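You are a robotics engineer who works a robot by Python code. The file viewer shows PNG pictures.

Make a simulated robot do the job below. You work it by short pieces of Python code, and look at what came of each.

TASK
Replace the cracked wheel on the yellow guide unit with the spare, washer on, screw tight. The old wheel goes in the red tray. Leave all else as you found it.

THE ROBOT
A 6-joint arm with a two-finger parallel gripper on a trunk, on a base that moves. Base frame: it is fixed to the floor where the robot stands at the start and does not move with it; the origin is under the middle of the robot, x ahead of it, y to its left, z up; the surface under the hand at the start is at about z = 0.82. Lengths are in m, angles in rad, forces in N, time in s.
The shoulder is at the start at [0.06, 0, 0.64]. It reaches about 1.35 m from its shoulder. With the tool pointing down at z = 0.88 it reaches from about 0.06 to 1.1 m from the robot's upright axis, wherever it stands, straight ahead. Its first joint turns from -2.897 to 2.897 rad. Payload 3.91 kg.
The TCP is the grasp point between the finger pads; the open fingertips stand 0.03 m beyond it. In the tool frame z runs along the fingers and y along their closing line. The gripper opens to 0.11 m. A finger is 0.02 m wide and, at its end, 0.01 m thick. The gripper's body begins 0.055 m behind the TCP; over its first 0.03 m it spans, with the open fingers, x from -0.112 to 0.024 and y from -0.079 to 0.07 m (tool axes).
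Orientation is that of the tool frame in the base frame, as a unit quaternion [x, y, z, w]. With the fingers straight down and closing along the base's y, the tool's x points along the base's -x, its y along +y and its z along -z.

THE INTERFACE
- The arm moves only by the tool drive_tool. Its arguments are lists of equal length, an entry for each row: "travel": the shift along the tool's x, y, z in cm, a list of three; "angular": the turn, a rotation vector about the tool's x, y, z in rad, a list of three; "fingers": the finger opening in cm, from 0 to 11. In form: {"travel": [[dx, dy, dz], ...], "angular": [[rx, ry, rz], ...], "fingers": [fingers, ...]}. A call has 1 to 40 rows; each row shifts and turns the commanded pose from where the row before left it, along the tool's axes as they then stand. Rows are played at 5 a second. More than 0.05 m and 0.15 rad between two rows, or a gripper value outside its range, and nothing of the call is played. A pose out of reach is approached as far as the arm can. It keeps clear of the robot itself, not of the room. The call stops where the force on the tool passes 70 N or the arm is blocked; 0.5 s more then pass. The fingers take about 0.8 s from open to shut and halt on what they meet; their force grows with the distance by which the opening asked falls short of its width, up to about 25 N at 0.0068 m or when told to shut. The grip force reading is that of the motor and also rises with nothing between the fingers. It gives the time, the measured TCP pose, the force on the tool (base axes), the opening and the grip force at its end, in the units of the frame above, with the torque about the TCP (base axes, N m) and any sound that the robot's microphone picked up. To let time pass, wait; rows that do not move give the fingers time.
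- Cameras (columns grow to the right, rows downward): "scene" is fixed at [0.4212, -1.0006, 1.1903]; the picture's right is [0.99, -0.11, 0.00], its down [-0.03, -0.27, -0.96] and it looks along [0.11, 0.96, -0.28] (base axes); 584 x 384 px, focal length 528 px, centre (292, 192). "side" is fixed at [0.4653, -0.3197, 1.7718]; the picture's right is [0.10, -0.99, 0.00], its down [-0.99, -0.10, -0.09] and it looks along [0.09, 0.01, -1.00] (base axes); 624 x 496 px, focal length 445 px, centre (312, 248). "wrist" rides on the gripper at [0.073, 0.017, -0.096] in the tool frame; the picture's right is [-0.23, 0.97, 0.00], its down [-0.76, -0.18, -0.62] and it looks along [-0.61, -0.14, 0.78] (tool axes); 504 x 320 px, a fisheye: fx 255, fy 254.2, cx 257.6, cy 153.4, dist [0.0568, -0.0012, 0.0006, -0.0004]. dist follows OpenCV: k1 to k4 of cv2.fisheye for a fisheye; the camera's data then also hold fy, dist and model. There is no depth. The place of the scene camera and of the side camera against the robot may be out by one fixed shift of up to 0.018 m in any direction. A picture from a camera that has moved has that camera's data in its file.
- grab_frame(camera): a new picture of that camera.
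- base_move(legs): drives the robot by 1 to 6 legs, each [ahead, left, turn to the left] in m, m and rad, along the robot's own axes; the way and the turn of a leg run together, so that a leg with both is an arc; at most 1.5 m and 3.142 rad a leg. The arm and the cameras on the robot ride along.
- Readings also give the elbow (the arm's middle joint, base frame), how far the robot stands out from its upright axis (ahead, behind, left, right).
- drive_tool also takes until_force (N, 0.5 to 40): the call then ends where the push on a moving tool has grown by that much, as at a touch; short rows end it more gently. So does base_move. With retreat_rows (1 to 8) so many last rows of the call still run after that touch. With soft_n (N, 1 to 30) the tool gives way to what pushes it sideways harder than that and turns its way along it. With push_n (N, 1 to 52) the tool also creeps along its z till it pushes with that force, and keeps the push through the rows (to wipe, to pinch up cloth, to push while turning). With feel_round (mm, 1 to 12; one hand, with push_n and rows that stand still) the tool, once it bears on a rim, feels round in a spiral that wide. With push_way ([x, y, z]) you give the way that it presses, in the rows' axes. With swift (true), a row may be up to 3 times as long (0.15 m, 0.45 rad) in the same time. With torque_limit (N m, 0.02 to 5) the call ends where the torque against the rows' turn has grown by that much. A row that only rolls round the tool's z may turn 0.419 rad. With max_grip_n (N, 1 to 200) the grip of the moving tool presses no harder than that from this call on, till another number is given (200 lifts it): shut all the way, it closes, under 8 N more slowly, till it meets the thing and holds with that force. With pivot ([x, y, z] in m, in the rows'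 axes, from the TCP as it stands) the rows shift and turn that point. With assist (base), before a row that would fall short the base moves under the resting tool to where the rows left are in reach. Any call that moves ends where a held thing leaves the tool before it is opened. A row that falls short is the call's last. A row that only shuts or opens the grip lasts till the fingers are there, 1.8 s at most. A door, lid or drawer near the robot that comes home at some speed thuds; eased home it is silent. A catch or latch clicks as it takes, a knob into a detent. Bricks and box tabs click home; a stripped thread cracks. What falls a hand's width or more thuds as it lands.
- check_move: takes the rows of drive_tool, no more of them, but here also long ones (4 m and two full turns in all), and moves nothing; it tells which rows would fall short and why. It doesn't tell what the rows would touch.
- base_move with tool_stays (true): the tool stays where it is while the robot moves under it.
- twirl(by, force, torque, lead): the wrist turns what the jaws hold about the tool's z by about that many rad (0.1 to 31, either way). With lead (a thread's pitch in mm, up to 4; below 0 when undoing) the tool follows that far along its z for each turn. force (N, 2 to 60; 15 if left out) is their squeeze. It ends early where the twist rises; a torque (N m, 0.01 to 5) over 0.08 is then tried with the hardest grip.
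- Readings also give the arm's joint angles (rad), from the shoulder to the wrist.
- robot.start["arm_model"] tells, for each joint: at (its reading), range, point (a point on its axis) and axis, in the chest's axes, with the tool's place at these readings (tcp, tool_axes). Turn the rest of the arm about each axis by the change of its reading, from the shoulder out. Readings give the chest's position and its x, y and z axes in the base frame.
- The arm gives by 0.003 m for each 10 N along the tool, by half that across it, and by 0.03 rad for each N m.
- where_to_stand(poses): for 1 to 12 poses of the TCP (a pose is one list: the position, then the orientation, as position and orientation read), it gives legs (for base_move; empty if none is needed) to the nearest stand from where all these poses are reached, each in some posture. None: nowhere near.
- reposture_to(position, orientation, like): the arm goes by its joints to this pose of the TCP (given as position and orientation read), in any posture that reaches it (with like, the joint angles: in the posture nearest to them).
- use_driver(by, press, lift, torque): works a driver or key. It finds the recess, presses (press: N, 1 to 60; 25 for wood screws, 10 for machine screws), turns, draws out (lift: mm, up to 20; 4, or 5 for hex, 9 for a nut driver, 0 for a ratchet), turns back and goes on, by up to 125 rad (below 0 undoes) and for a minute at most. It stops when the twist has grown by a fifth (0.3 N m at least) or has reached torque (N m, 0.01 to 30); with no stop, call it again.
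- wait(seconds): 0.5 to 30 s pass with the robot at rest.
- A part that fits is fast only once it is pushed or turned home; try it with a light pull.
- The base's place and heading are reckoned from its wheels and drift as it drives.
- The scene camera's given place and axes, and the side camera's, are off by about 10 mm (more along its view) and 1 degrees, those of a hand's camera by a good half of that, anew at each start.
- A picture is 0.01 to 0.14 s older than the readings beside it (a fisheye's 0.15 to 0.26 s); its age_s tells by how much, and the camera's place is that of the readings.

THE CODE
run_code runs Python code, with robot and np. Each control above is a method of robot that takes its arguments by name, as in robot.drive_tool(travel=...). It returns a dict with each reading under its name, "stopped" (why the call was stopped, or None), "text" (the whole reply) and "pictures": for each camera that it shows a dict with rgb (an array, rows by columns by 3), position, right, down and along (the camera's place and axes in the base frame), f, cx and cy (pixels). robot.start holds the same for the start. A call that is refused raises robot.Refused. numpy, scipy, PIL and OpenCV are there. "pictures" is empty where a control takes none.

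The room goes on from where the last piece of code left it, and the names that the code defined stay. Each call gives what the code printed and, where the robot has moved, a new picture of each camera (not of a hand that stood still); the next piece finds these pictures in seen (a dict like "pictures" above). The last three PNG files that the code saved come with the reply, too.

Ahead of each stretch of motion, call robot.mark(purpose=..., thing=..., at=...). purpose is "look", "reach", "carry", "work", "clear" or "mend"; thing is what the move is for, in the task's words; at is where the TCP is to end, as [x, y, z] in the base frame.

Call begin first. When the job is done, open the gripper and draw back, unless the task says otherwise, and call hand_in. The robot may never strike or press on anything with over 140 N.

Request:
begin()

```text
The code runs in /workdir/runs/start0.
time_s: 0.0
position: [0.5535, -0.0896, 1.0625]
orientation: [0.0, 1.0, 0.0, 0.0]
force: [0.1, 0.0, 0.5]
torque: [-0.01, 0.0, 0.0]
finger_gap: 0.1102
grip_force: 0.1
joint angles: [0.183, -0.161, 0.0, 1.751, 0.0, 1.55, -0.182]
elbow: [0.0129, 0.0079, 1.23]
robot x, y, heading: [0.0003, 0.002, -0.001]
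stands out: [0.669, 0.305, 0.305, 0.305]
chest position: [0.0618, -0.0008, 0.6389]
chest axes: [[1.0, 0.0, -0.0022], [0.0, 1.0, 0.0002], [0.0022, -0.0002, 1.0]]
at 0 s; pictures: scene, wrist, side
```

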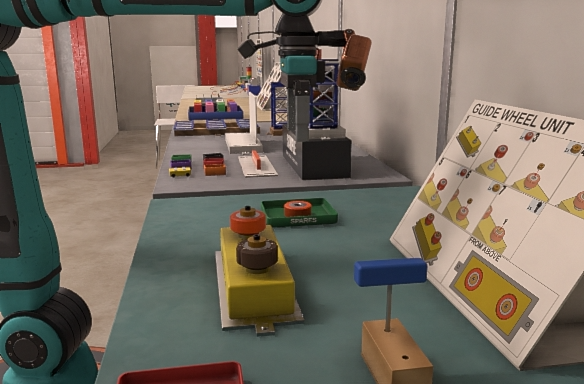

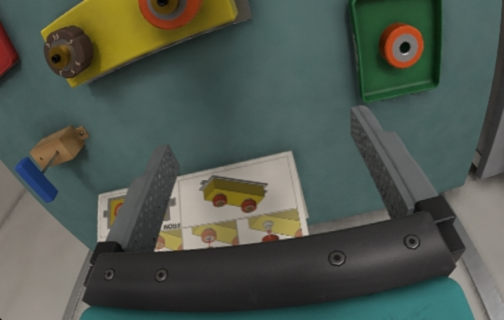

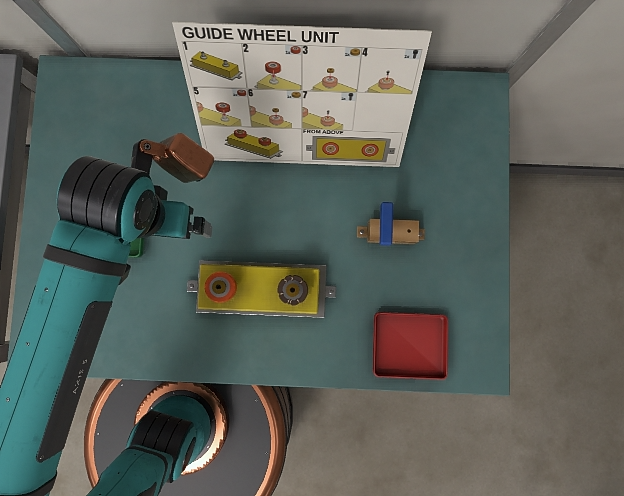

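```python
from PIL import Image
import cv2, os
print(robot.start.keys())
print(robot.start['arm_model'])
P=robot.start['pictures']
for k,v in P.items():
    print(k,{a:(b if a!='rgb' else b.shape) for a,b in v.items()})
def crop(pic,box,s,name):
    im=Image.fromarray(pic['rgb'] if isinstance(pic,dict) else pic).crop(box)
    im=im.resize((int(im.width*s),int(im.height*s)),Image.BICUBIC); im.save(name)
crop(P['scene'],(200,180,360,350),6,'a.png')
crop(P['side'],(170,240,350,330),7,'b.png')
crop(P['side'],(170,15,440,175),5,'c.png')
```

```text
dict_keys(['stopped', 'text', 'time_s', 'position', 'orientation', 'force', 'torque', 'finger_gap', 'grip_force', 'joint angles', 'elbow', 'robot x, y, heading', 'stands out', 'chest position', 'chest axes', 'pictures', 'arm_model'])
{'at': [0.18274, -0.16092, 0.0, 1.75126, 0.0007, 1.54933, -0.18239], 'range': [[-2.86234, 2.86234], [-1.46608, 2.05949], [0.0, 0.0], [0.03491, 2.56563], [-2.86234, 2.86234], [-2.00713, 2.00713], [-3.00197, 3.00197]], 'point': [[-0.0011, 0.0001, -0.1493], [-0.0014, 0.0002, 0.0007], [-0.0298, 0.0054, 0.1761], [-0.0513, 0.0093, 0.5931], [0.1217, -0.0227, 0.6363], [0.4875, -0.0903, 0.6299], [0.4878, -0.0903, 0.5599]], 'axis': [[0.0022, -0.0002, -1.0], [0.1818, 0.9833, 0.0002], [0.0, 0.0, 0.0], [0.1818, 0.9833, 0.0002], [0.9832, -0.1818, -0.0173], [0.1818, 0.9833, 0.0008], [0.0042, 0.0001, -1.0]], 'slides': [False, False, False, False, False, False, False], 'tcp': [0.4884, -0.0903, 0.4249], 'tool_axes': [[-1.0, 0.0005, -0.0042], [0.0005, 1.0, 0.0001], [0.0042, 0.0001, -1.0]]}
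scene {'position': array([ 0.4212, -1.0006,  1.1903]), 'right': array([ 0.9936, -0.1126,  0.    ]), 'down': array([-0.031 , -0.2737, -0.9613]), 'along': array([ 0.1082,  0.9552, -0.2755]), 'f': 527.5, 'cx': 292.0, 'cy': 192.0, 'age_s': 0.084, 'rgb': (384, 584, 3)}
wrist {'position': array([ 0.4805, -0.0745,  1.1572]), 'right': array([2.261e-01, 9.741e-01, 9.000e-04]), 'down': array([ 0.762 , -0.1774,  0.6228]), 'along': array([ 0.6068, -0.1402, -0.7824]), 'f': 255.0, 'cx': 257.6, 'cy': 153.4, 'fy': 254.2, 'dist': array([ 0.0568, -0.0012,  0.0006, -0.0004]), 'model': 'fisheye', 'age_s': 0.208, 'rgb': (320, 504, 3)}
side {'position': array([ 0.4653, -0.3197,  1.7718]), 'right': array([ 0.0999, -0.995 ,  0.    ]), 'down': array([-0.9909, -0.0995, -0.0908]), 'along': array([ 0.0904,  0.0091, -0.9959]), 'f': 445.4, 'cx': 312.0, 'cy': 248.0, 'age_s': 0.098, 'rgb': (496, 624, 3)}
at 0 s; pictures: a.png, b.png, c.png
```

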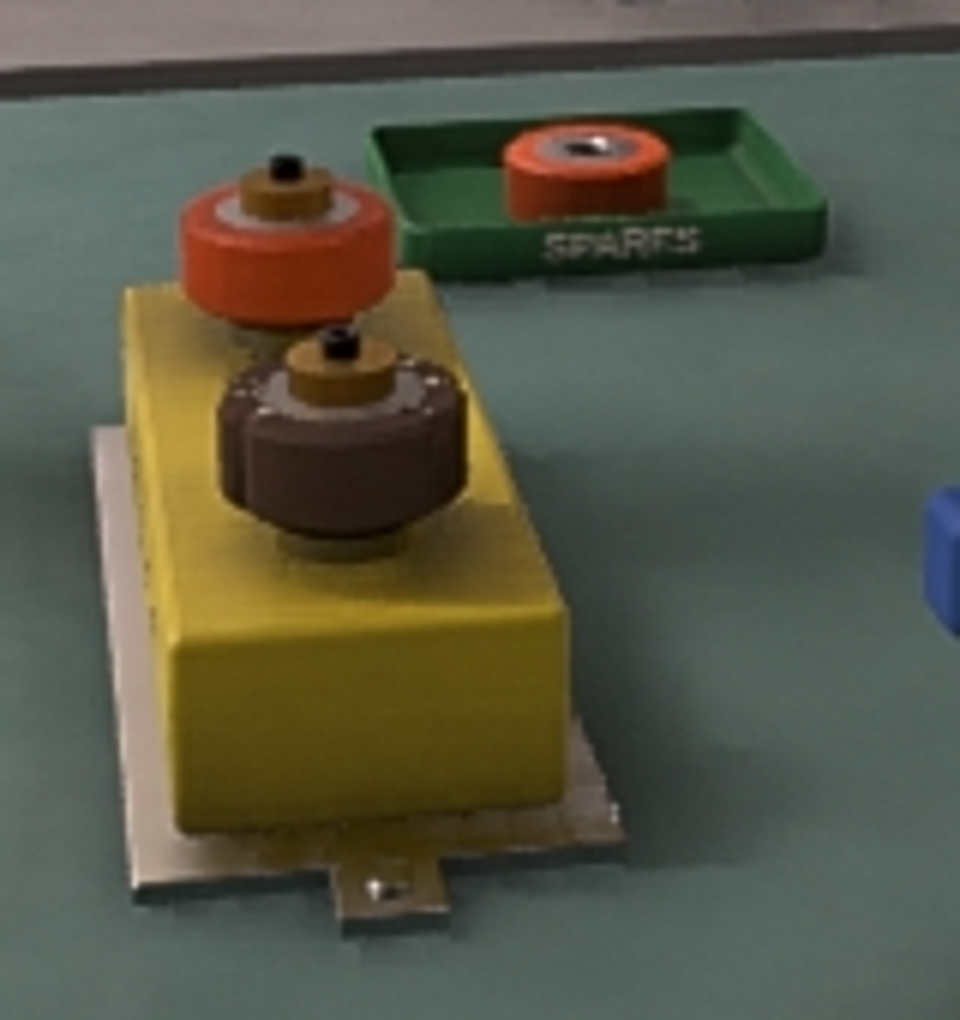

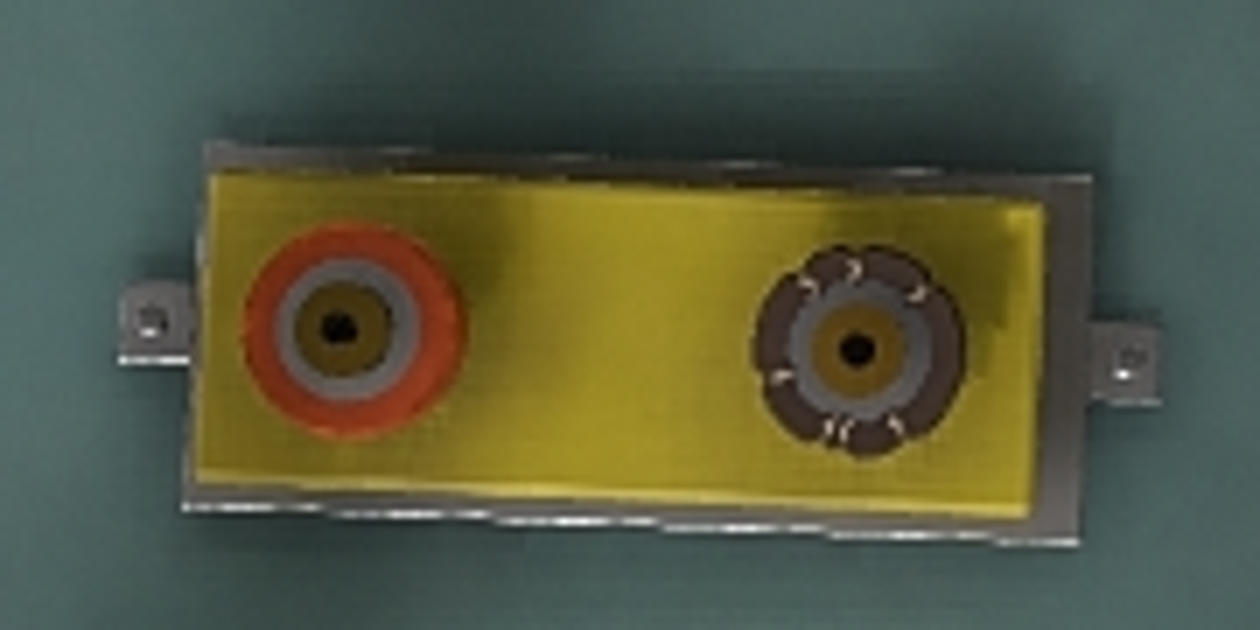

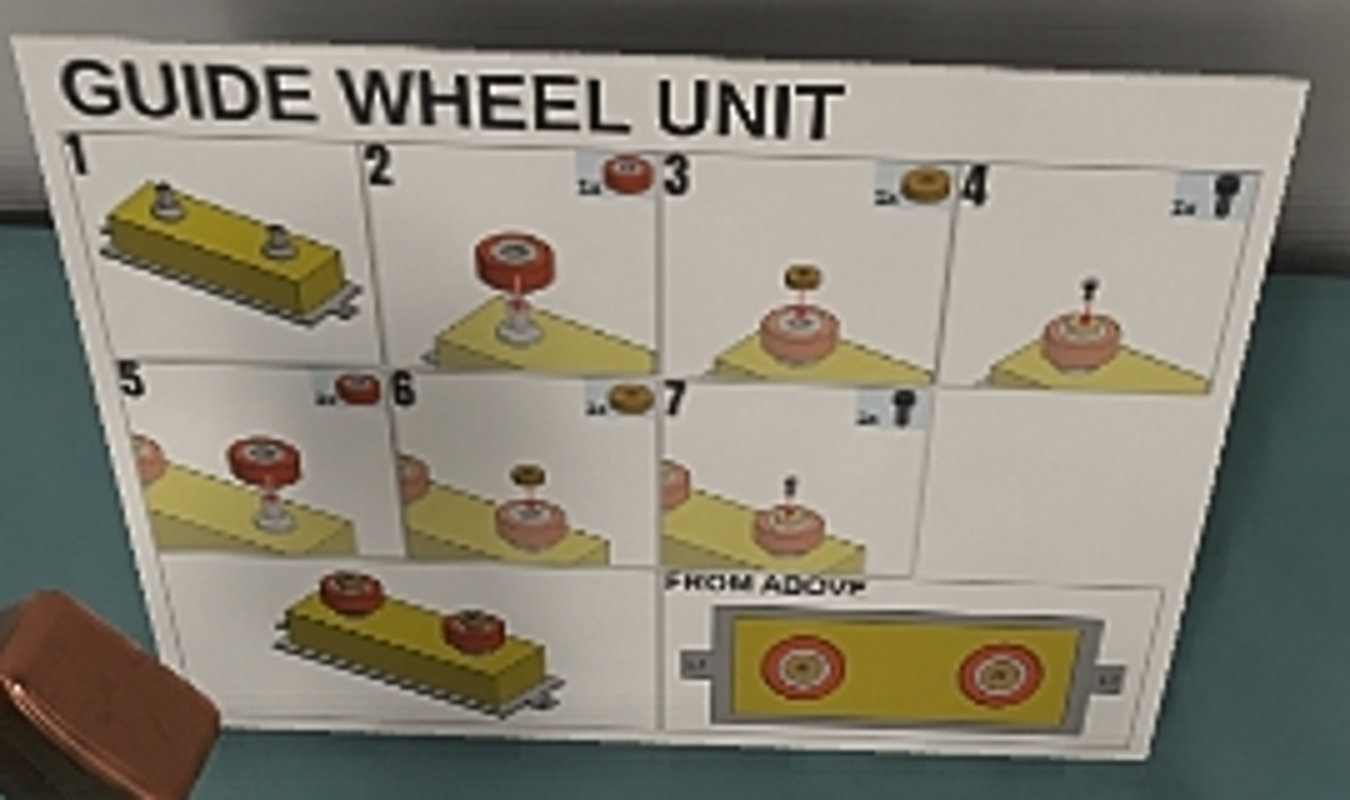

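```python
crop(P['scene'],(335,245,455,384),7,'a.png')
crop(P['side'],(345,190,440,260),10,'b.png')
crop(P['wrist'],(0,0,504,320),3,'c.png')
```

```text
at 0 s; pictures: a.png, b.png, c.png
```

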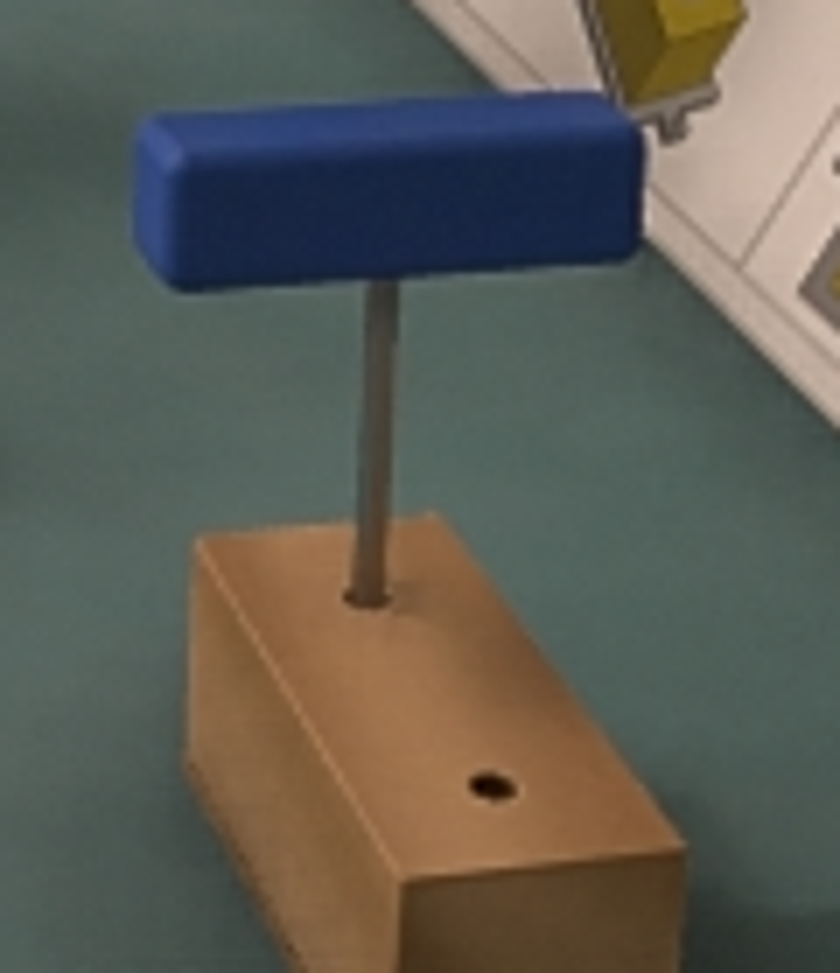

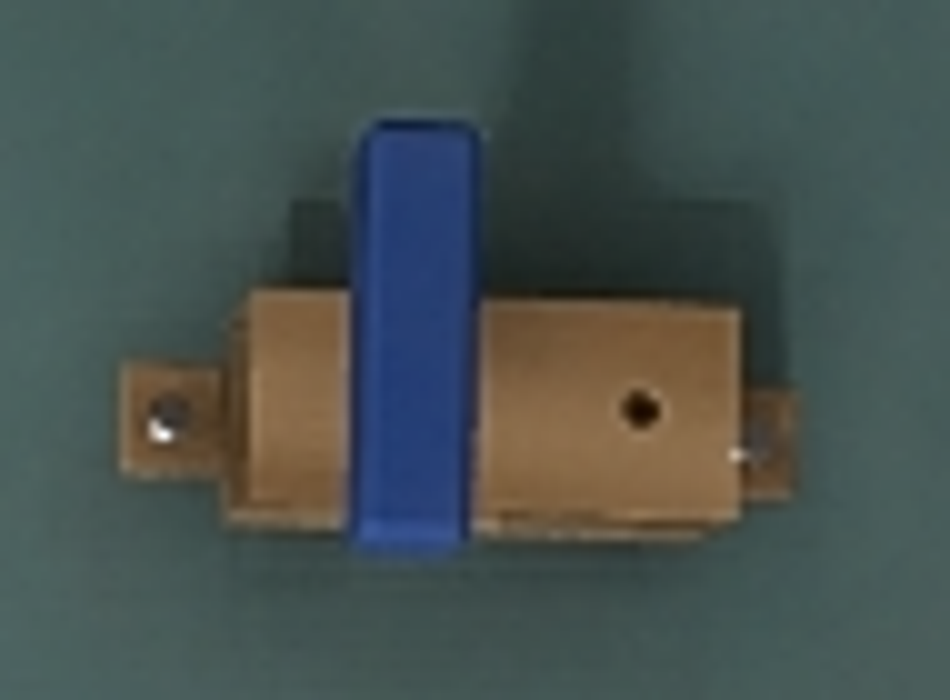

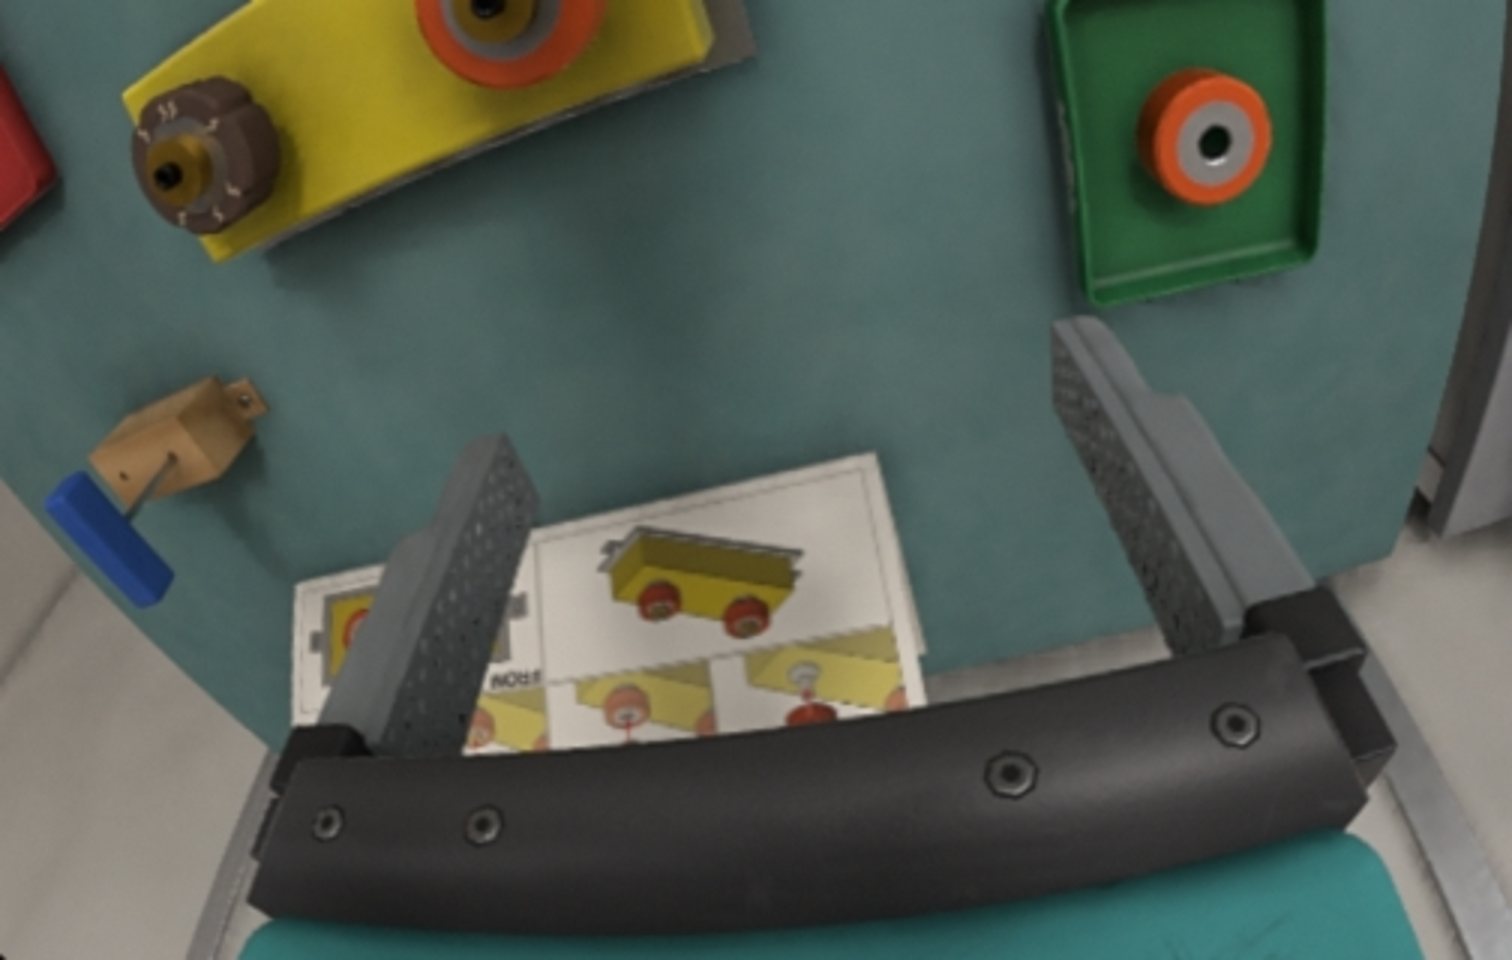

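```python
from scipy.spatial.transform import Rotation as Rot
from scipy.optimize import least_squares
def camR(c): 
    M=np.array([c['right'],c['down'],c['along']]).T
    u,s,vt=np.linalg.svd(M); return u@vt
def ray_c(c,uv):
    if c.get('model')=='fisheye':
        x=(uv[0]-c['cx'])/c['f']; y=(uv[1]-c['cy'])/c['fy']; rd=np.hypot(x,y); k=c['dist']; t=rd
        for _ in range(20):
            t=rd/(1+k[0]*t**2+k[1]*t**4+k[2]*t**6+k[3]*t**8)
        return np.array([np.sin(t)*x/rd,np.sin(t)*y/rd,np.cos(t)])
    d=np.array([(uv[0]-c['cx'])/c['f'],(uv[1]-c['cy'])/c['f'],1]); return d/np.linalg.norm(d)
def ray(c,uv): return camR(c)@ray_c(c,uv)
def proj(c,p):
    q=(np.asarray(p,float)-c['position'])@camR(c)
    if c.get('model')=='fisheye':
        r=np.hypot(q[...,0],q[...,1]); t=np.arctan2(r,q[...,2]); k=c['dist']
        td=t*(1+k[0]*t**2+k[1]*t**4+k[2]*t**6+k[3]*t**8)
        return np.stack([c['cx']+c['f']*td*q[...,0]/r,c['cy']+c['fy']*td*q[...,1]/r],-1)
    return np.stack([c['cx']+c['f']*q[...,0]/q[...,2],c['cy']+c['f']*q[...,1]/q[...,2]],-1)
def onz(c,uv,z):
    d=ray(c,uv); return c['position']+d*(z-c['position'][2])/d[2]
def tri(obs):
    A=np.zeros((3,3));b=np.zeros(3)
    for c,uv in obs:
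        d=ray(c,uv);M=np.eye(3)-np.outer(d,d);A+=M;b+=M@c['position']
    p=np.linalg.solve(A,b)
    return p,[np.round(proj(c,p)-uv,1) for c,uv in obs]
np.set_printoptions(precision=4,suppress=True,linewidth=160)
sc,sd,w0=P['scene'],P['side'],P['wrist']
A=lambda x,y:np.array([200+x/6,180+y/6]); B=lambda x,y:np.array([170+x/7,240+y/7])
A2=lambda x,y:np.array([335+x/7,245+y/7]); B2=lambda x,y:np.array([345+x/10,190+y/10]); C=lambda x,y:np.array([x/3,y/3])
pts={
'screw_old':[(sc,A(341,333)),(sd,B(856,350)),(w0,C(164,178))],
'screw_good':[(sc,A(286,160)),(sd,B(337,327)),(w0,C(484,4))],
'spare':[(sc,A(588,147)),(w0,C(1215,143))],
'hole':[(sc,A2(492,787)),(sd,B2(641,410)),(w0,C(124,476))],
'keyhole':[(sc,A2(368,598)),(w0,C(172,458))],
'blkFL':[(sc,A2(435,514)),(sd,B2(251,290)),(w0,C(212,477))],
'blkNL':[(sc,A2(197,541)),(sd,B2(248,502)),(w0,C(168,400))],
'blkNR':[(sc,A2(402,882)),(sd,B2(738,520)),(w0,C(90,458))],
'blkFR':[(sc,A2(686,848)),(sd,B2(741,310))],
'yNR':[(sc,A(172,643)),(sd,B(1030,517)),(w0,C(123,97))],
'yFR':[(sc,A(565,603)),(sd,B(1044,205)),(w0,C(217,263))],
'yFL':[(sc,A(425,270)),(sd,B(210,174)),(w0,C(706,55))],
'yNL':[(sc,A(125,288)),(sd,B(195,480))],
}
for k,o in pts.items(): print(k,*tri(o))
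for uv in [(375,312),(448,315),(447,379),(373,376)]: print(onz(sd,uv,0.84))
```

```text
screw_old [ 0.4645 -0.2889  0.9273] [array([ 9.3, -4. ]), array([ 3.5, -2.6]), array([ -2.4, -18.8])]
screw_good [ 0.4565 -0.151   0.9263] [array([ 8.4, -2.7]), array([ 4.7, -2.4]), array([  0.9, -23.9])]
spare [0.5734 0.0929 0.8513] [array([ 6.9, -2.5]), array([ -1.6, -12.4])]
hole [ 0.609  -0.5103  0.8646] [array([ 6.5, -7.6]), array([ 2.2, -3. ]), array([-1.2, -9.1])]
keyhole [ 0.609  -0.4607  0.8664] [array([10.5, -5.3]), array([-2. , -7.8])]
blkFL [ 0.6243 -0.4298  0.8681] [array([ 5.4, -8.1]), array([ 3.1, -2.4]), array([  0., -10.])]
blkNL [ 0.579  -0.4327  0.8635] [array([ 4.3, -5.4]), array([ 2.5, -1.4]), array([ 0.4, -7.1])]
blkNR [ 0.5891 -0.5318  0.8635] [array([ 7.8, -7.7]), array([ 2.1, -3.3]), array([-1.8, -9.6])]
blkFR [ 0.6271 -0.5274  0.8542] [array([-0.2,  0. ]), array([ 0. , -0.1])]
yNR [ 0.4231 -0.3426  0.8731] [array([10.2, -3.3]), array([ 4.2, -3. ]), array([ -2.2, -16.5])]
yFR [ 0.5112 -0.3345  0.8766] [array([ 8.3, -4.6]), array([ 2.5, -2.8]), array([ -2.2, -14. ])]
yFL [ 0.4969 -0.099   0.8748] [array([ 6.7, -3.1]), array([ 4.7, -2.9]), array([  2.4, -19.3])]
yNL [ 0.3985 -0.0944  0.8653] [array([2.2, 0.1]), array([-0.3,  1.9])]
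[ 0.4303 -0.4545  0.84  ]
[ 0.4393 -0.6056  0.84  ]
[ 0.3097 -0.6129  0.84  ]
[ 0.3005 -0.4617  0.84  ]
at 0 s; pictures: none, as the robot has not moved
```

```python
def gam(p,g=0.6): return (255*(p['rgb']/255.)**g).astype(np.uint8)
crop(gam(sc),(260,90,380,190),9,'a.png')
crop(gam(sd),(150,190,230,255),12,'b.png')
crop(gam(w0),(100,90,460,270),4,'c.png')
T0=np.array(robot.start['position']);R0=Rot.from_quat(robot.start['orientation']).as_matrix()
print(robot.start['position'],robot.start['orientation'])
for sx in(-1,1):
  for sy in (-1,1):
    for t in (0.055,0.065):
      p=T0+R0@[sx*.01,sy*t,0.03]
      print(sx,sy,t,p,(proj(sc,p)-[260,90])*9,(proj(sd,p)-[150,190])*12,(proj(w0,p)-[100,90])*4)
```

```text
[0.5535, -0.0896, 1.0625] [0.0, 1.0, 0.0, 0.0]
-1 -1 0.055 [ 0.5635 -0.1446  1.0325] [531.8818 446.6341] [767.2224 355.4445] [317.9132 241.1815]
-1 -1 0.065 [ 0.5635 -0.1546  1.0325] [540.7336 456.4299] [838.3078 362.5254] [263.6131 252.343 ]
-1 1 0.055 [ 0.5635 -0.0346  1.0325] [445.8818 351.4632] [-13.5767 277.6681] [1023.2433  107.2743]
-1 1 0.065 [ 0.5635 -0.0246  1.0325] [438.9678 343.8119] [-84.455  270.6078] [1086.7962   96.2195]
1 -1 0.055 [ 0.5435 -0.1446  1.0325] [424.5814 448.8349] [750.0302 496.8135] [265.9499 138.0699]
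1 -1 0.065 [ 0.5435 -0.1546  1.0325] [432.2703 458.6795] [821.286  503.9288] [209.4153 152.1506]
1 1 0.055 [ 0.5435 -0.0346  1.0325] [349.9024 353.2176] [-32.6379 418.6592] [1020.5588  -15.9526]
1 1 0.065 [ 0.5435 -0.0246  1.0325] [343.9003 345.5326] [-103.6855  411.5646] [1088.6957  -26.7902]
at 0 s; pictures: a.png, b.png, c.png
```

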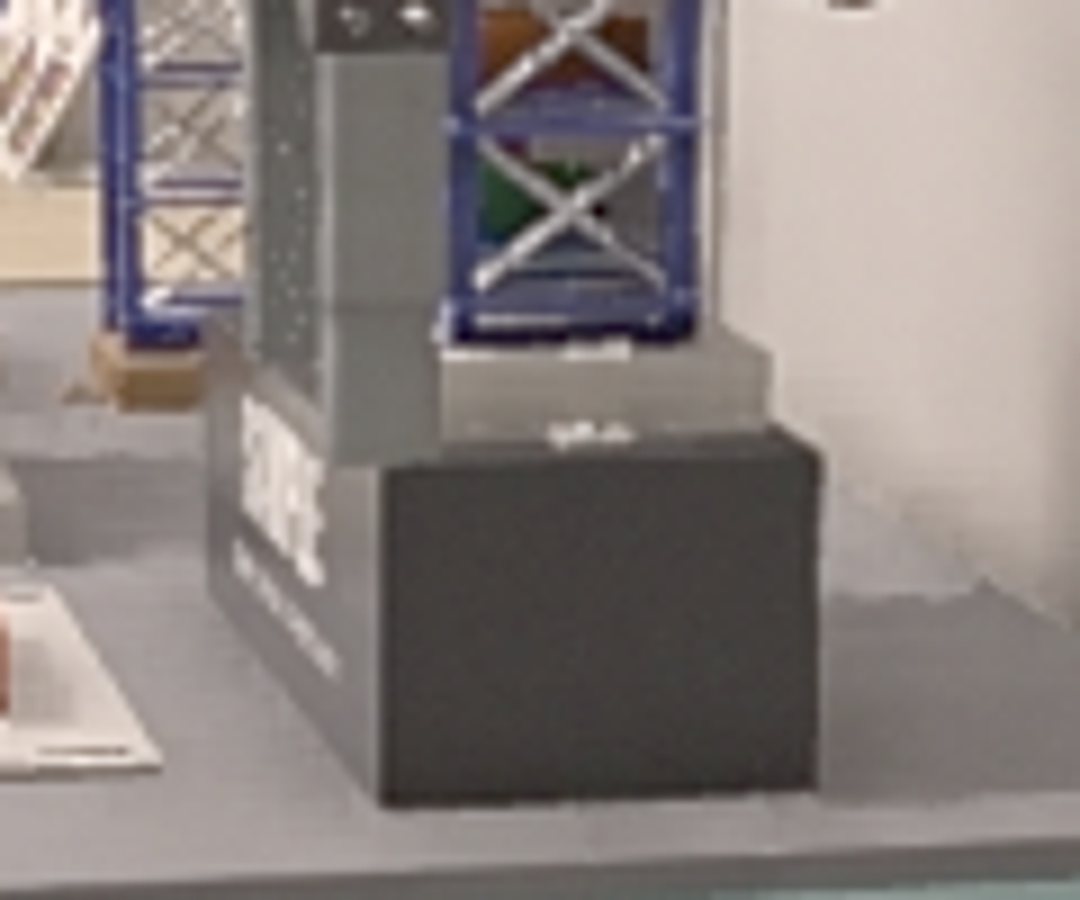

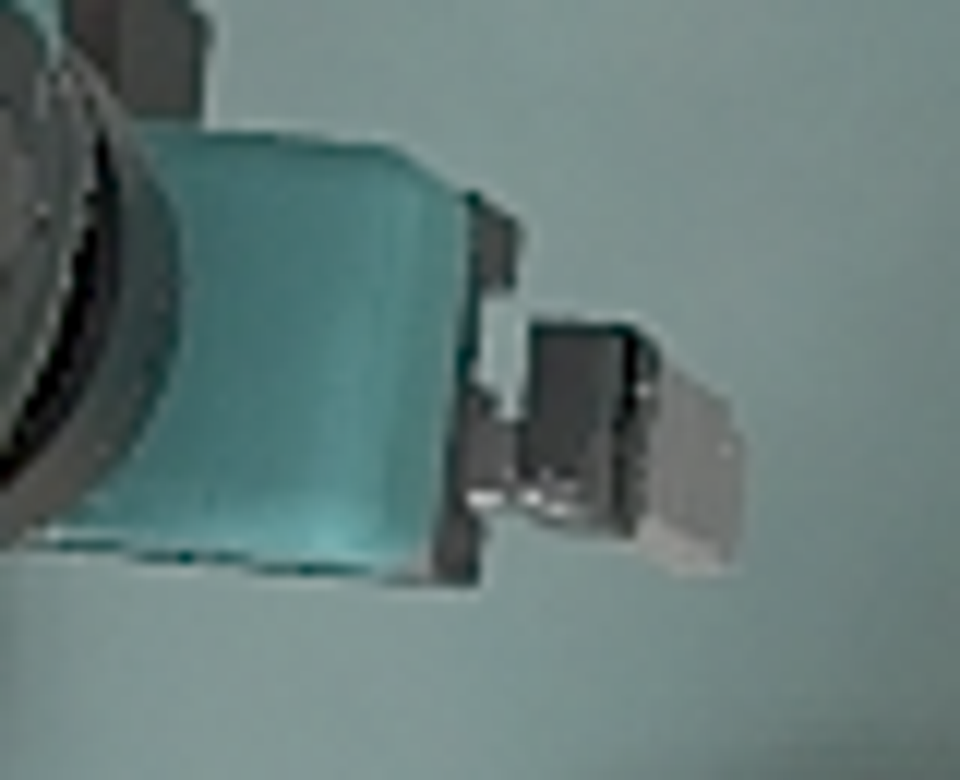

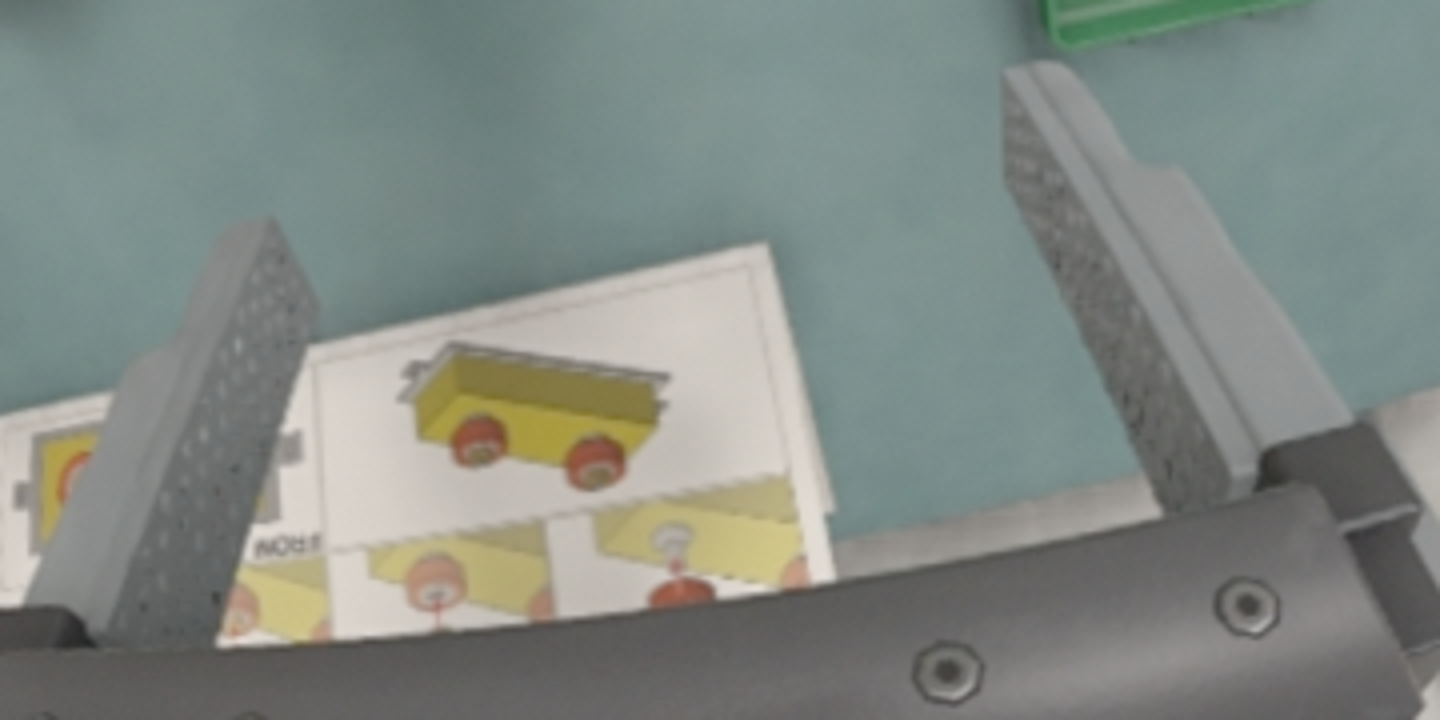

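```python
def pose(r): return np.array(r['position'],float),Rot.from_quat(r['orientation']).as_matrix()
# nominal wrist mount
Rm0=R0.T@camR(w0); tm0=R0.T@(w0['position']-T0); print(tm0,Rm0.T)
tm0=np.array([0.073,0.017,-0.096])
WP={'w0':(T0,R0)}   # wrist picture -> tool pose
OBS=[]  # (cam name, point name, uv, sigma)
for k,o in pts.items():
    for c,uv in o: OBS.append(('sc' if c is sc else 'sd' if c is sd else 'w0',k,np.array(uv)-0.5,0.7))
KN=[]   # (cam, world point, uv, sigma)
S3=lambda x,y:np.array([260+x/9,90+y/9])-.5; D3=lambda x,y:np.array([150+x/12,190+y/12])-.5; W3=lambda x,y:np.array([100+x/4,90+y/4])-.5
tp=lambda *v:T0+R0@np.array(v)
KN+=[('sc',tp(-.01,-.065,.03),S3(441,459),.7),('sc',tp(.01,-.065,.03),S3(330,463),.7),('sc',tp(.01,.055,.03),S3(255,362),1.),
('sd',tp(.01,-.065,.03),D3(738,575),.8),('sd',tp(-.01,-.065,.03),D3(750,437),1.),
('w0',tp(.01,-.055,.03),W3(272,215),.7),('w0',tp(-.01,-.055,.03),W3(321,312),.7),('w0',tp(.01,.055,.03),W3(1002,70),.7),('w0',tp(-.01,.055,.03),W3(1004,183),.7)]
def mk(c0,pos,Rm):
    c={k:v for k,v in c0.items() if k!='rgb'}; c['position']=pos; c['right'],c['down'],c['along']=Rm.T; return c
def wcam(T,R,x=None):
    x=X if x is None else x
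    return mk(w0,T+R@(tm0+x[12:15]),R@Rot.from_rotvec(x[15:18]).as_matrix()@Rm0)
def cams(x):
    d={'sc':mk(sc,sc['position']+x[0:3],Rot.from_rotvec(x[3:6]).as_matrix()@camR(sc)),
       'sd':mk(sd,sd['position']+x[6:9],Rot.from_rotvec(x[9:12]).as_matrix()@camR(sd))}
    for k,(T,R) in WP.items(): d[k]=wcam(T,R,x)
    return d
X=np.zeros(18)
def BA(show=True):
    global X,PT,CM
    names=sorted({o[1] for o in OBS}); cm=cams(X)
    names=[n for n in names if len([o for o in OBS if o[1]==n])>1]
    p0=[tri([(cm[o[0]],o[2]) for o in OBS if o[1]==n])[0] for n in names]
    sig=np.array([.014]*3+[.015]*3+[.014]*3+[.015]*3+[.006]*3+[.01]*3)
    ob=[o for o in OBS if o[1] in names]
    def f(v):
        cm=cams(v[:18]); pp=dict(zip(names,v[18:].reshape(-1,3)))
        r=[v[:18]/sig]
        for c,n,uv,s in ob: r.append((proj(cm[c],pp[n])-uv)/s)
        for c,p,uv,s in KN: r.append((proj(cm[c],p)-uv)/s)
        return np.concatenate(r)
    s=least_squares(f,np.concatenate([X,np.ravel(p0)]),loss='soft_l1',f_scale=2.0,x_scale=0.01)
    X=s.x[:18]; PT=dict(zip(names,s.x[18:].reshape(-1,3))); CM=cams(X)
    sdv=np.sqrt(np.diag(np.linalg.inv(s.jac.T@s.jac)))
    if show:
        print(X.reshape(-1,6)); print(sdv[:18].reshape(-1,6))
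        for i,n in enumerate(names): print(n,PT[n],np.round(sdv[18+3*i:21+3*i]*1000,1),[(o[0],np.round(proj(CM[o[0]],PT[n])-o[2],1).tolist()) for o in ob if o[1]==n])
        print([(c,np.round(proj(CM[c],p)-uv,1).tolist()) for c,p,uv,s in KN])
OBS+=[('sc','keytop',A2(388,125)-.5,1.),('sd','keytop',B2(417,325)-.5,1.),('w0','keytop',C(100,545)-.5,1.5),
('sc','tabR',A(383,888)-.5,.7),('sd','tabR',B(1128,360)-.5,.7),
('sd','blktab',B2(170,415)-.5,.7),('w0','blktab',C(245,401)-.5,.7),
('sc','plNR',A(133,886)-.5,.7),('sd','plNR',B(1080,543)-.5,.7),('sc','plFR',A(625,836)-.5,.7),('sd','plFR',B(1094,177)-.5,.7)]
BA()
```

```text
[ 0.073   0.0151 -0.0947] [[-0.2261  0.9741 -0.0009]
 [-0.762  -0.1774 -0.6228]
 [-0.6068 -0.1402  0.7824]]
[[ 0.0158  0.0162 -0.0127  0.0108  0.0013 -0.0072]
 [ 0.0053 -0.0024 -0.0041 -0.0101 -0.0052 -0.0111]
 [ 0.0109  0.0026  0.0033  0.0002  0.0037  0.0032]]
[[0.0049 0.009  0.0059 0.0071 0.0082 0.0051]
 [0.0067 0.0069 0.007  0.0086 0.0082 0.0056]
 [0.001  0.0012 0.0008 0.006  0.0073 0.0047]]
blkFL [ 0.6275 -0.4383  0.8671] [2.2 3.6 2.9] [('sc', [0.1, -0.4]), ('sd', [1.1, 0.4]), ('w0', [0.8, -0.4])]
blkFR [ 0.6334 -0.5367  0.8662] [2.7 4.6 3.4] [('sc', [-0.0, 0.0]), ('sd', [0.0, -0.1])]
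blkNL [ 0.5841 -0.4402  0.8652] [2.2 3.6 2.9] [('sc', [-1.3, 0.2]), ('sd', [0.6, 0.4]), ('w0', [1.3, 5.1])]
blkNR [ 0.5909 -0.5383  0.8651] [2.5 4.5 3.3] [('sc', [0.2, 0.0]), ('sd', [-0.4, -0.4]), ('w0', [-0.7, -0.4])]
blktab [ 0.607  -0.4262  0.8243] [2.5 3.9 4.1] [('sd', [0.0, 0.0]), ('w0', [0.0, 0.0])]
hole [ 0.611  -0.5174  0.8656] [2.4 4.3 3.2] [('sc', [0.0, 0.0]), ('sd', [-0.1, -0.1]), ('w0', [-0.2, -0.0])]
keyhole [ 0.6086 -0.4627  0.866 ] [2.3 3.9 3. ] [('sc', [0.2, -0.1]), ('w0', [-0.1, -0.3])]
keytop [ 0.6094 -0.4571  0.9461] [2.1 3.7 2.7] [('sc', [-0.2, 0.3]), ('sd', [-0.2, 0.6]), ('w0', [0.3, 2.5])]
plFR [ 0.5277 -0.3562  0.8272] [2.  3.1 3. ] [('sc', [0.1, -0.0]), ('sd', [-0.0, 0.2])]
plNR [ 0.4188 -0.3615  0.8255] [2.2 3.1 3.3] [('sc', [-0.1, -0.0]), ('sd', [0.0, -0.1])]
screw_good [ 0.4634 -0.154   0.9261] [1.  1.  1.8] [('sc', [0.5, -0.1]), ('sd', [0.2, 0.2]), ('w0', [0.0, -0.2])]
screw_old [ 0.4702 -0.2932  0.926 ] [1.3 2.  2. ] [('sc', [0.2, -0.1]), ('sd', [0.2, -0.1]), ('w0', [-0.0, -0.3])]
spare [0.578  0.0984 0.85  ] [2.  2.6 3.2] [('sc', [-0.3, 0.1]), ('w0', [0.0, 0.2])]
tabR [ 0.473  -0.3711  0.8266] [2.1 3.2 3.1] [('sc', [0.3, -0.0]), ('sd', [-0.1, 0.5])]
yFL [ 0.5035 -0.1025  0.8749] [1.3 1.  2.1] [('sc', [-0.3, 0.0]), ('sd', [-0.0, -0.1]), ('w0', [0.0, 0.1])]
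yFR [ 0.5162 -0.3392  0.8759] [1.6 2.6 2.4] [('sc', [-0.1, 0.4]), ('sd', [-0.8, -0.3]), ('w0', [-0.5, 0.3])]
yNL [ 0.4166 -0.1082  0.8752] [1.8 2.1 2.6] [('sc', [0.1, 0.0]), ('sd', [-0.0, 0.1])]
yNR [ 0.4291 -0.3446  0.8743] [1.9 2.6 2.7] [('sc', [0.1, 0.1]), ('sd', [0.0, -1.0]), ('w0', [-0.4, -0.6])]
[('sc', [0.1, -0.0]), ('sc', [0.0, -0.2]), ('sc', [-0.0, -0.2]), ('sd', [-0.4, 0.1]), ('sd', [-0.1, -0.3]), ('w0', [-0.2, 0.0]), ('w0', [0.4, -0.5]), ('w0', [-0.2, -0.1]), ('w0', [0.0, 0.4])]
at 0 s; pictures: none, as the robot has not moved
```

```python
OBS=[o for o in OBS if not (o[0]=='w0' and o[1] in('blkNL','keytop'))]
BA(False)
c=CM['sd']
q=[onz(c,B2(*u)-.5,0.942) for u in [(360,120),(487,122),(470,552),(348,548)]]
print(np.array(q),np.mean(q,0)); d=(q[0]+q[1]-q[2]-q[3])/2; print(d,np.arctan2(d[1],d[0]))
def ony(c,uv,y):
    d=ray(c,uv); return c['position']+d*(y-c['position'][1])/d[1]
c=CM['sc']
for u,y in [((382,283),-.459),((369,598),-.4627),((170,293),-.473),((640,258),-.467),((175,165),-.473),((642,135),-.467)]: print(u,ony(c,A2(*u)-.5,y))
for n,u in dict(headtop=(341,333),headL=(323,345),headR=(361,345),washTopL=(287,356),washTopR=(397,353),washBotL=(289,388),whL=(218,405),whR=(467,398),whBL=(222,485),collar=(280,540)).items(): print(n,ony(c,A(*u)-.5,-.2932))
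for n,u in dict(whL=(180,218),whR=(396,212),whBL=(183,290)).items(): print(n,ony(c,A(*u)-.5,-.154))
for n,u in dict(spL=(503,155),spR=(670,150)).items(): print(n,ony(c,A(*u)-.5,.0984))
print([onz(CM['sd'],uv,0.84) for uv in [(375,312),(448,315),(447,379),(373,376)]])
print([onz(CM['sd'],uv,0.82) for uv in [(213,160),(400,167)]])
```

```text
[[ 0.65   -0.4446  0.942 ]
 [ 0.6518 -0.4685  0.942 ]
 [ 0.5702 -0.4713  0.942 ]
 [ 0.5688 -0.4485  0.942 ]] [ 0.6102 -0.4582  0.942 ]
[0.0814 0.0034 0.    ] 0.041832594915224314
(382, 283) [ 0.6102 -0.459   0.9198]
(369, 598) [ 0.6095 -0.4627  0.8653]
(170, 293) [ 0.5717 -0.473   0.9269]
(640, 258) [ 0.6498 -0.467   0.9256]
(175, 165) [ 0.5717 -0.473   0.9484]
(642, 135) [ 0.6487 -0.467   0.9468]
headtop [ 0.47   -0.2932  0.9255]
headL [ 0.4657 -0.2932  0.9227]
headR [ 0.4745 -0.2932  0.9223]
washTopL [ 0.4573 -0.2932  0.9204]
washTopR [ 0.4829 -0.2932  0.92  ]
washBotL [ 0.4576 -0.2932  0.9125]
whL [ 0.4411 -0.2932  0.909 ]
whR [ 0.4992 -0.2932  0.908 ]
whBL [ 0.4414 -0.2932  0.889 ]
collar [ 0.4546 -0.2932  0.8744]
whL [ 0.4331 -0.154   0.9101]
whR [ 0.4924 -0.154   0.9095]
whBL [ 0.4332 -0.154   0.8892]
spL [0.5479 0.0984 0.8478]
spR [0.6087 0.0984 0.8474]
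[array([ 0.4396, -0.466 ,  0.84  ]), array([ 0.4472, -0.6173,  0.84  ]), array([ 0.3176, -0.6233,  0.84  ]), array([ 0.3101, -0.472 ,  0.84  ])]
[array([ 0.7337, -0.0921,  0.82  ]), array([ 0.7565, -0.4992,  0.82  ])]
at 0 s; pictures: none, as the robot has not moved
```

```python
def Rd(yaw): return Rot.from_euler('z',yaw).as_matrix()@np.diag([-1.,1,-1])
CP,CR,CF=T0.copy(),R0.copy(),11.0   # commanded pose as tracked
LAST=robot.start
def show(r):
    global LAST; LAST=r
    T,R=pose(r); yaw=np.arctan2(-R[1,0],-R[0,0])
    print('t',r['time_s'],'pos',T,'yaw %.3f'%yaw,'z',R[:,2],'F',r['force'],'M',r['torque'],'gap',r['finger_gap'],'grip',r['grip_force'],'j7',r['joint angles'][-1],'stop',r['stopped'])
    ex=[l for l in r['text'].split('\n') if not l.startswith(('time_s','position','orientation','force:','torque:','finger_gap','grip_force','joint angles','elbow','robot x','stands out','chest'))]
    if ex: print('   ',ex)
def plan(wps,R=None,f=None,v=0.04,w=0.12,blend=0.03,fspan=(0,1),rspan=(0,1),n=None):
    W=[CP]+[np.array(p,float) for p in wps]
    path=[W[0]]
    for i in range(1,len(W)-1):
        a,b,c=W[i-1],W[i],W[i+1]; la,lc=np.linalg.norm(a-b),np.linalg.norm(c-b)
        p=b+(a-b)/la*min(blend,la/2); q=b+(c-b)/lc*min(blend,lc/2)
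        path+=[(1-t)**2*p+2*t*(1-t)*b+t*t*q for t in np.linspace(0,1,12)]
    path=np.array(path+[W[-1]]); s=np.r_[0,np.cumsum(np.linalg.norm(np.diff(path,axis=0),axis=1))]; L=s[-1]
    R=CR if R is None else R; f=CF if f is None else f
    rv=Rot.from_matrix(CR.T@R).as_rotvec()
    if n is None:
        n=max(L/v,np.linalg.norm(rv)/w/(rspan[1]-rspan[0])); n=int(np.ceil(n+(2 if n>2 else 1 if n>1 else 0))); n=max(n,1)
    k=np.arange(n); sp=np.minimum(np.minimum(k+1,n-k),3.); u=np.cumsum(sp)/sp.sum()
    out=[]
    for t in u:
        p=np.array([np.interp(t*L,s,path[:,j]) for j in range(3)]) if L>1e-9 else path[-1]
        tr=np.clip((t-rspan[0])/(rspan[1]-rspan[0]),0,1); tf=np.clip((t-fspan[0])/(fspan[1]-fspan[0]),0,1)
        out.append((p,CR@Rot.from_rotvec(rv*tr).as_matrix(),CF+(f-CF)*tf))
    return out
def rows(seq):
    p,R=CP,CR; tr,an,fi=[],[],[]
    for q,Q,f in seq:
        tr.append((R.T@(q-p)*100).tolist()); an.append(Rot.from_matrix(R.T@Q).as_rotvec().tolist()); fi.append(float(f)); p,R=q,Q
    return dict(travel=tr,angular=an,fingers=fi)
def play(seq,**kw):
    global CP,CR,CF
    r=robot.drive_tool(**rows(seq),**kw)
    CP,CR,CF=seq[-1]
    if r['stopped'] or 'push_n' in kw or 'soft_n' in kw: CP,CR=pose(r)
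    show(r); return r
def go(wps,R=None,f=None,kw={},**a): return play(plan(wps,R,f,**a),**kw)
def grip(f,n=1,**kw): return play([(CP,CR,f)]*n,**kw)
robot.mark(purpose='reach',thing='hex key',at=[0.610,-0.460,0.927])
r=go([[0.6098,-0.460,1.03],[0.6098,-0.460,0.995]],Rd(0.04),5.0)
```

```text
t 4.1 pos [ 0.6105 -0.4619  0.9952] yaw 0.038 z [-0.004  -0.0001 -1.    ] F [-0.1, 0.3, 0.2] M [0.01, -0.03, -0.01] gap 0.049 grip 0.0 j7 -0.737 stop None
    ["joints allow a turn about the tool's z of: [3.665, -2.269]"]
at 4 s; pictures: scene, wrist, side
```

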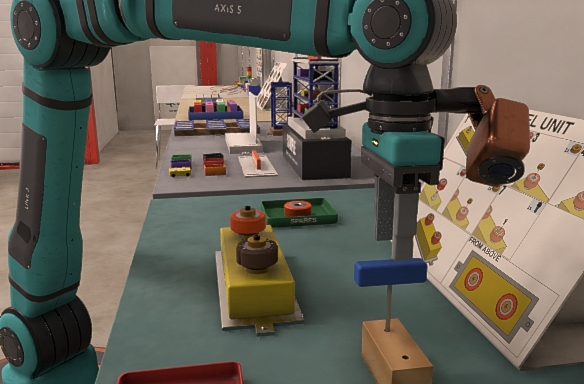

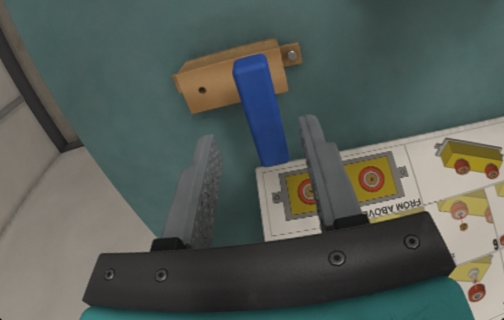

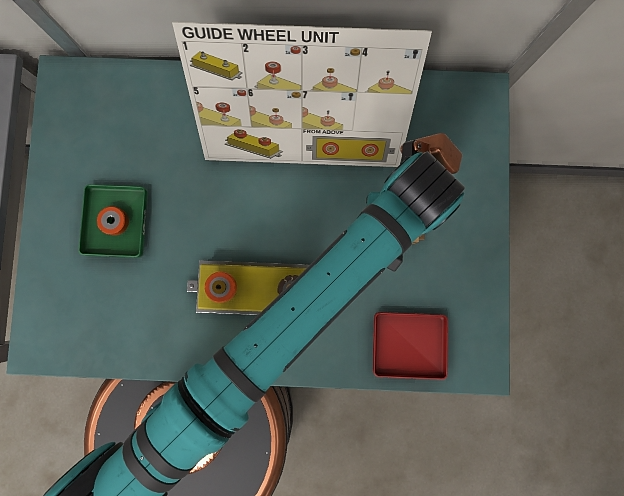

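```python
S1=dict(seen); T1,R1=pose(r)
print(R1.T@(S1['wrist']['position']-T1), (R1.T@camR(S1['wrist'])).T)
print(r['text'])
crop(gam(S1['wrist'],.8),(160,25,340,185),7,'a.png')
crop(gam(S1['scene'],.7),(345,215,445,384),7,'b.png')
crop(gam(S1['side'],.8),(70,175,160,265),10,'c.png')
```

```text
[ 0.0728  0.0185 -0.0955] [[-0.2266  0.974   0.0012]
 [-0.761  -0.1763 -0.6243]
 [-0.6079 -0.1424  0.7812]]
time_s: 4.1
position: [0.6105, -0.4619, 0.9952]
orientation: [-0.019, 1.0, 0.0, -0.002]
force: [-0.1, 0.3, 0.2]
torque: [0.01, -0.03, -0.01]
finger_gap: 0.049
grip_force: 0.0
joint angles: [0.698, 0.202, 0.0, 1.466, -0.002, 1.471, -0.737]
elbow: [0.187, -0.1076, 1.2104]
joints allow a turn about the tool's z of: [3.665, -2.269]
robot x, y, heading: [0.0003, 0.002, -0.001]
stands out: [0.728, 0.305, 0.305, 0.551]
chest position: [0.0627, -0.0017, 0.6382]
chest axes: [[1.0, 0.0, -0.0032], [0.0, 1.0, 0.0019], [0.0032, -0.0019, 1.0]]
at 4 s; pictures: a.png, b.png, c.png
```

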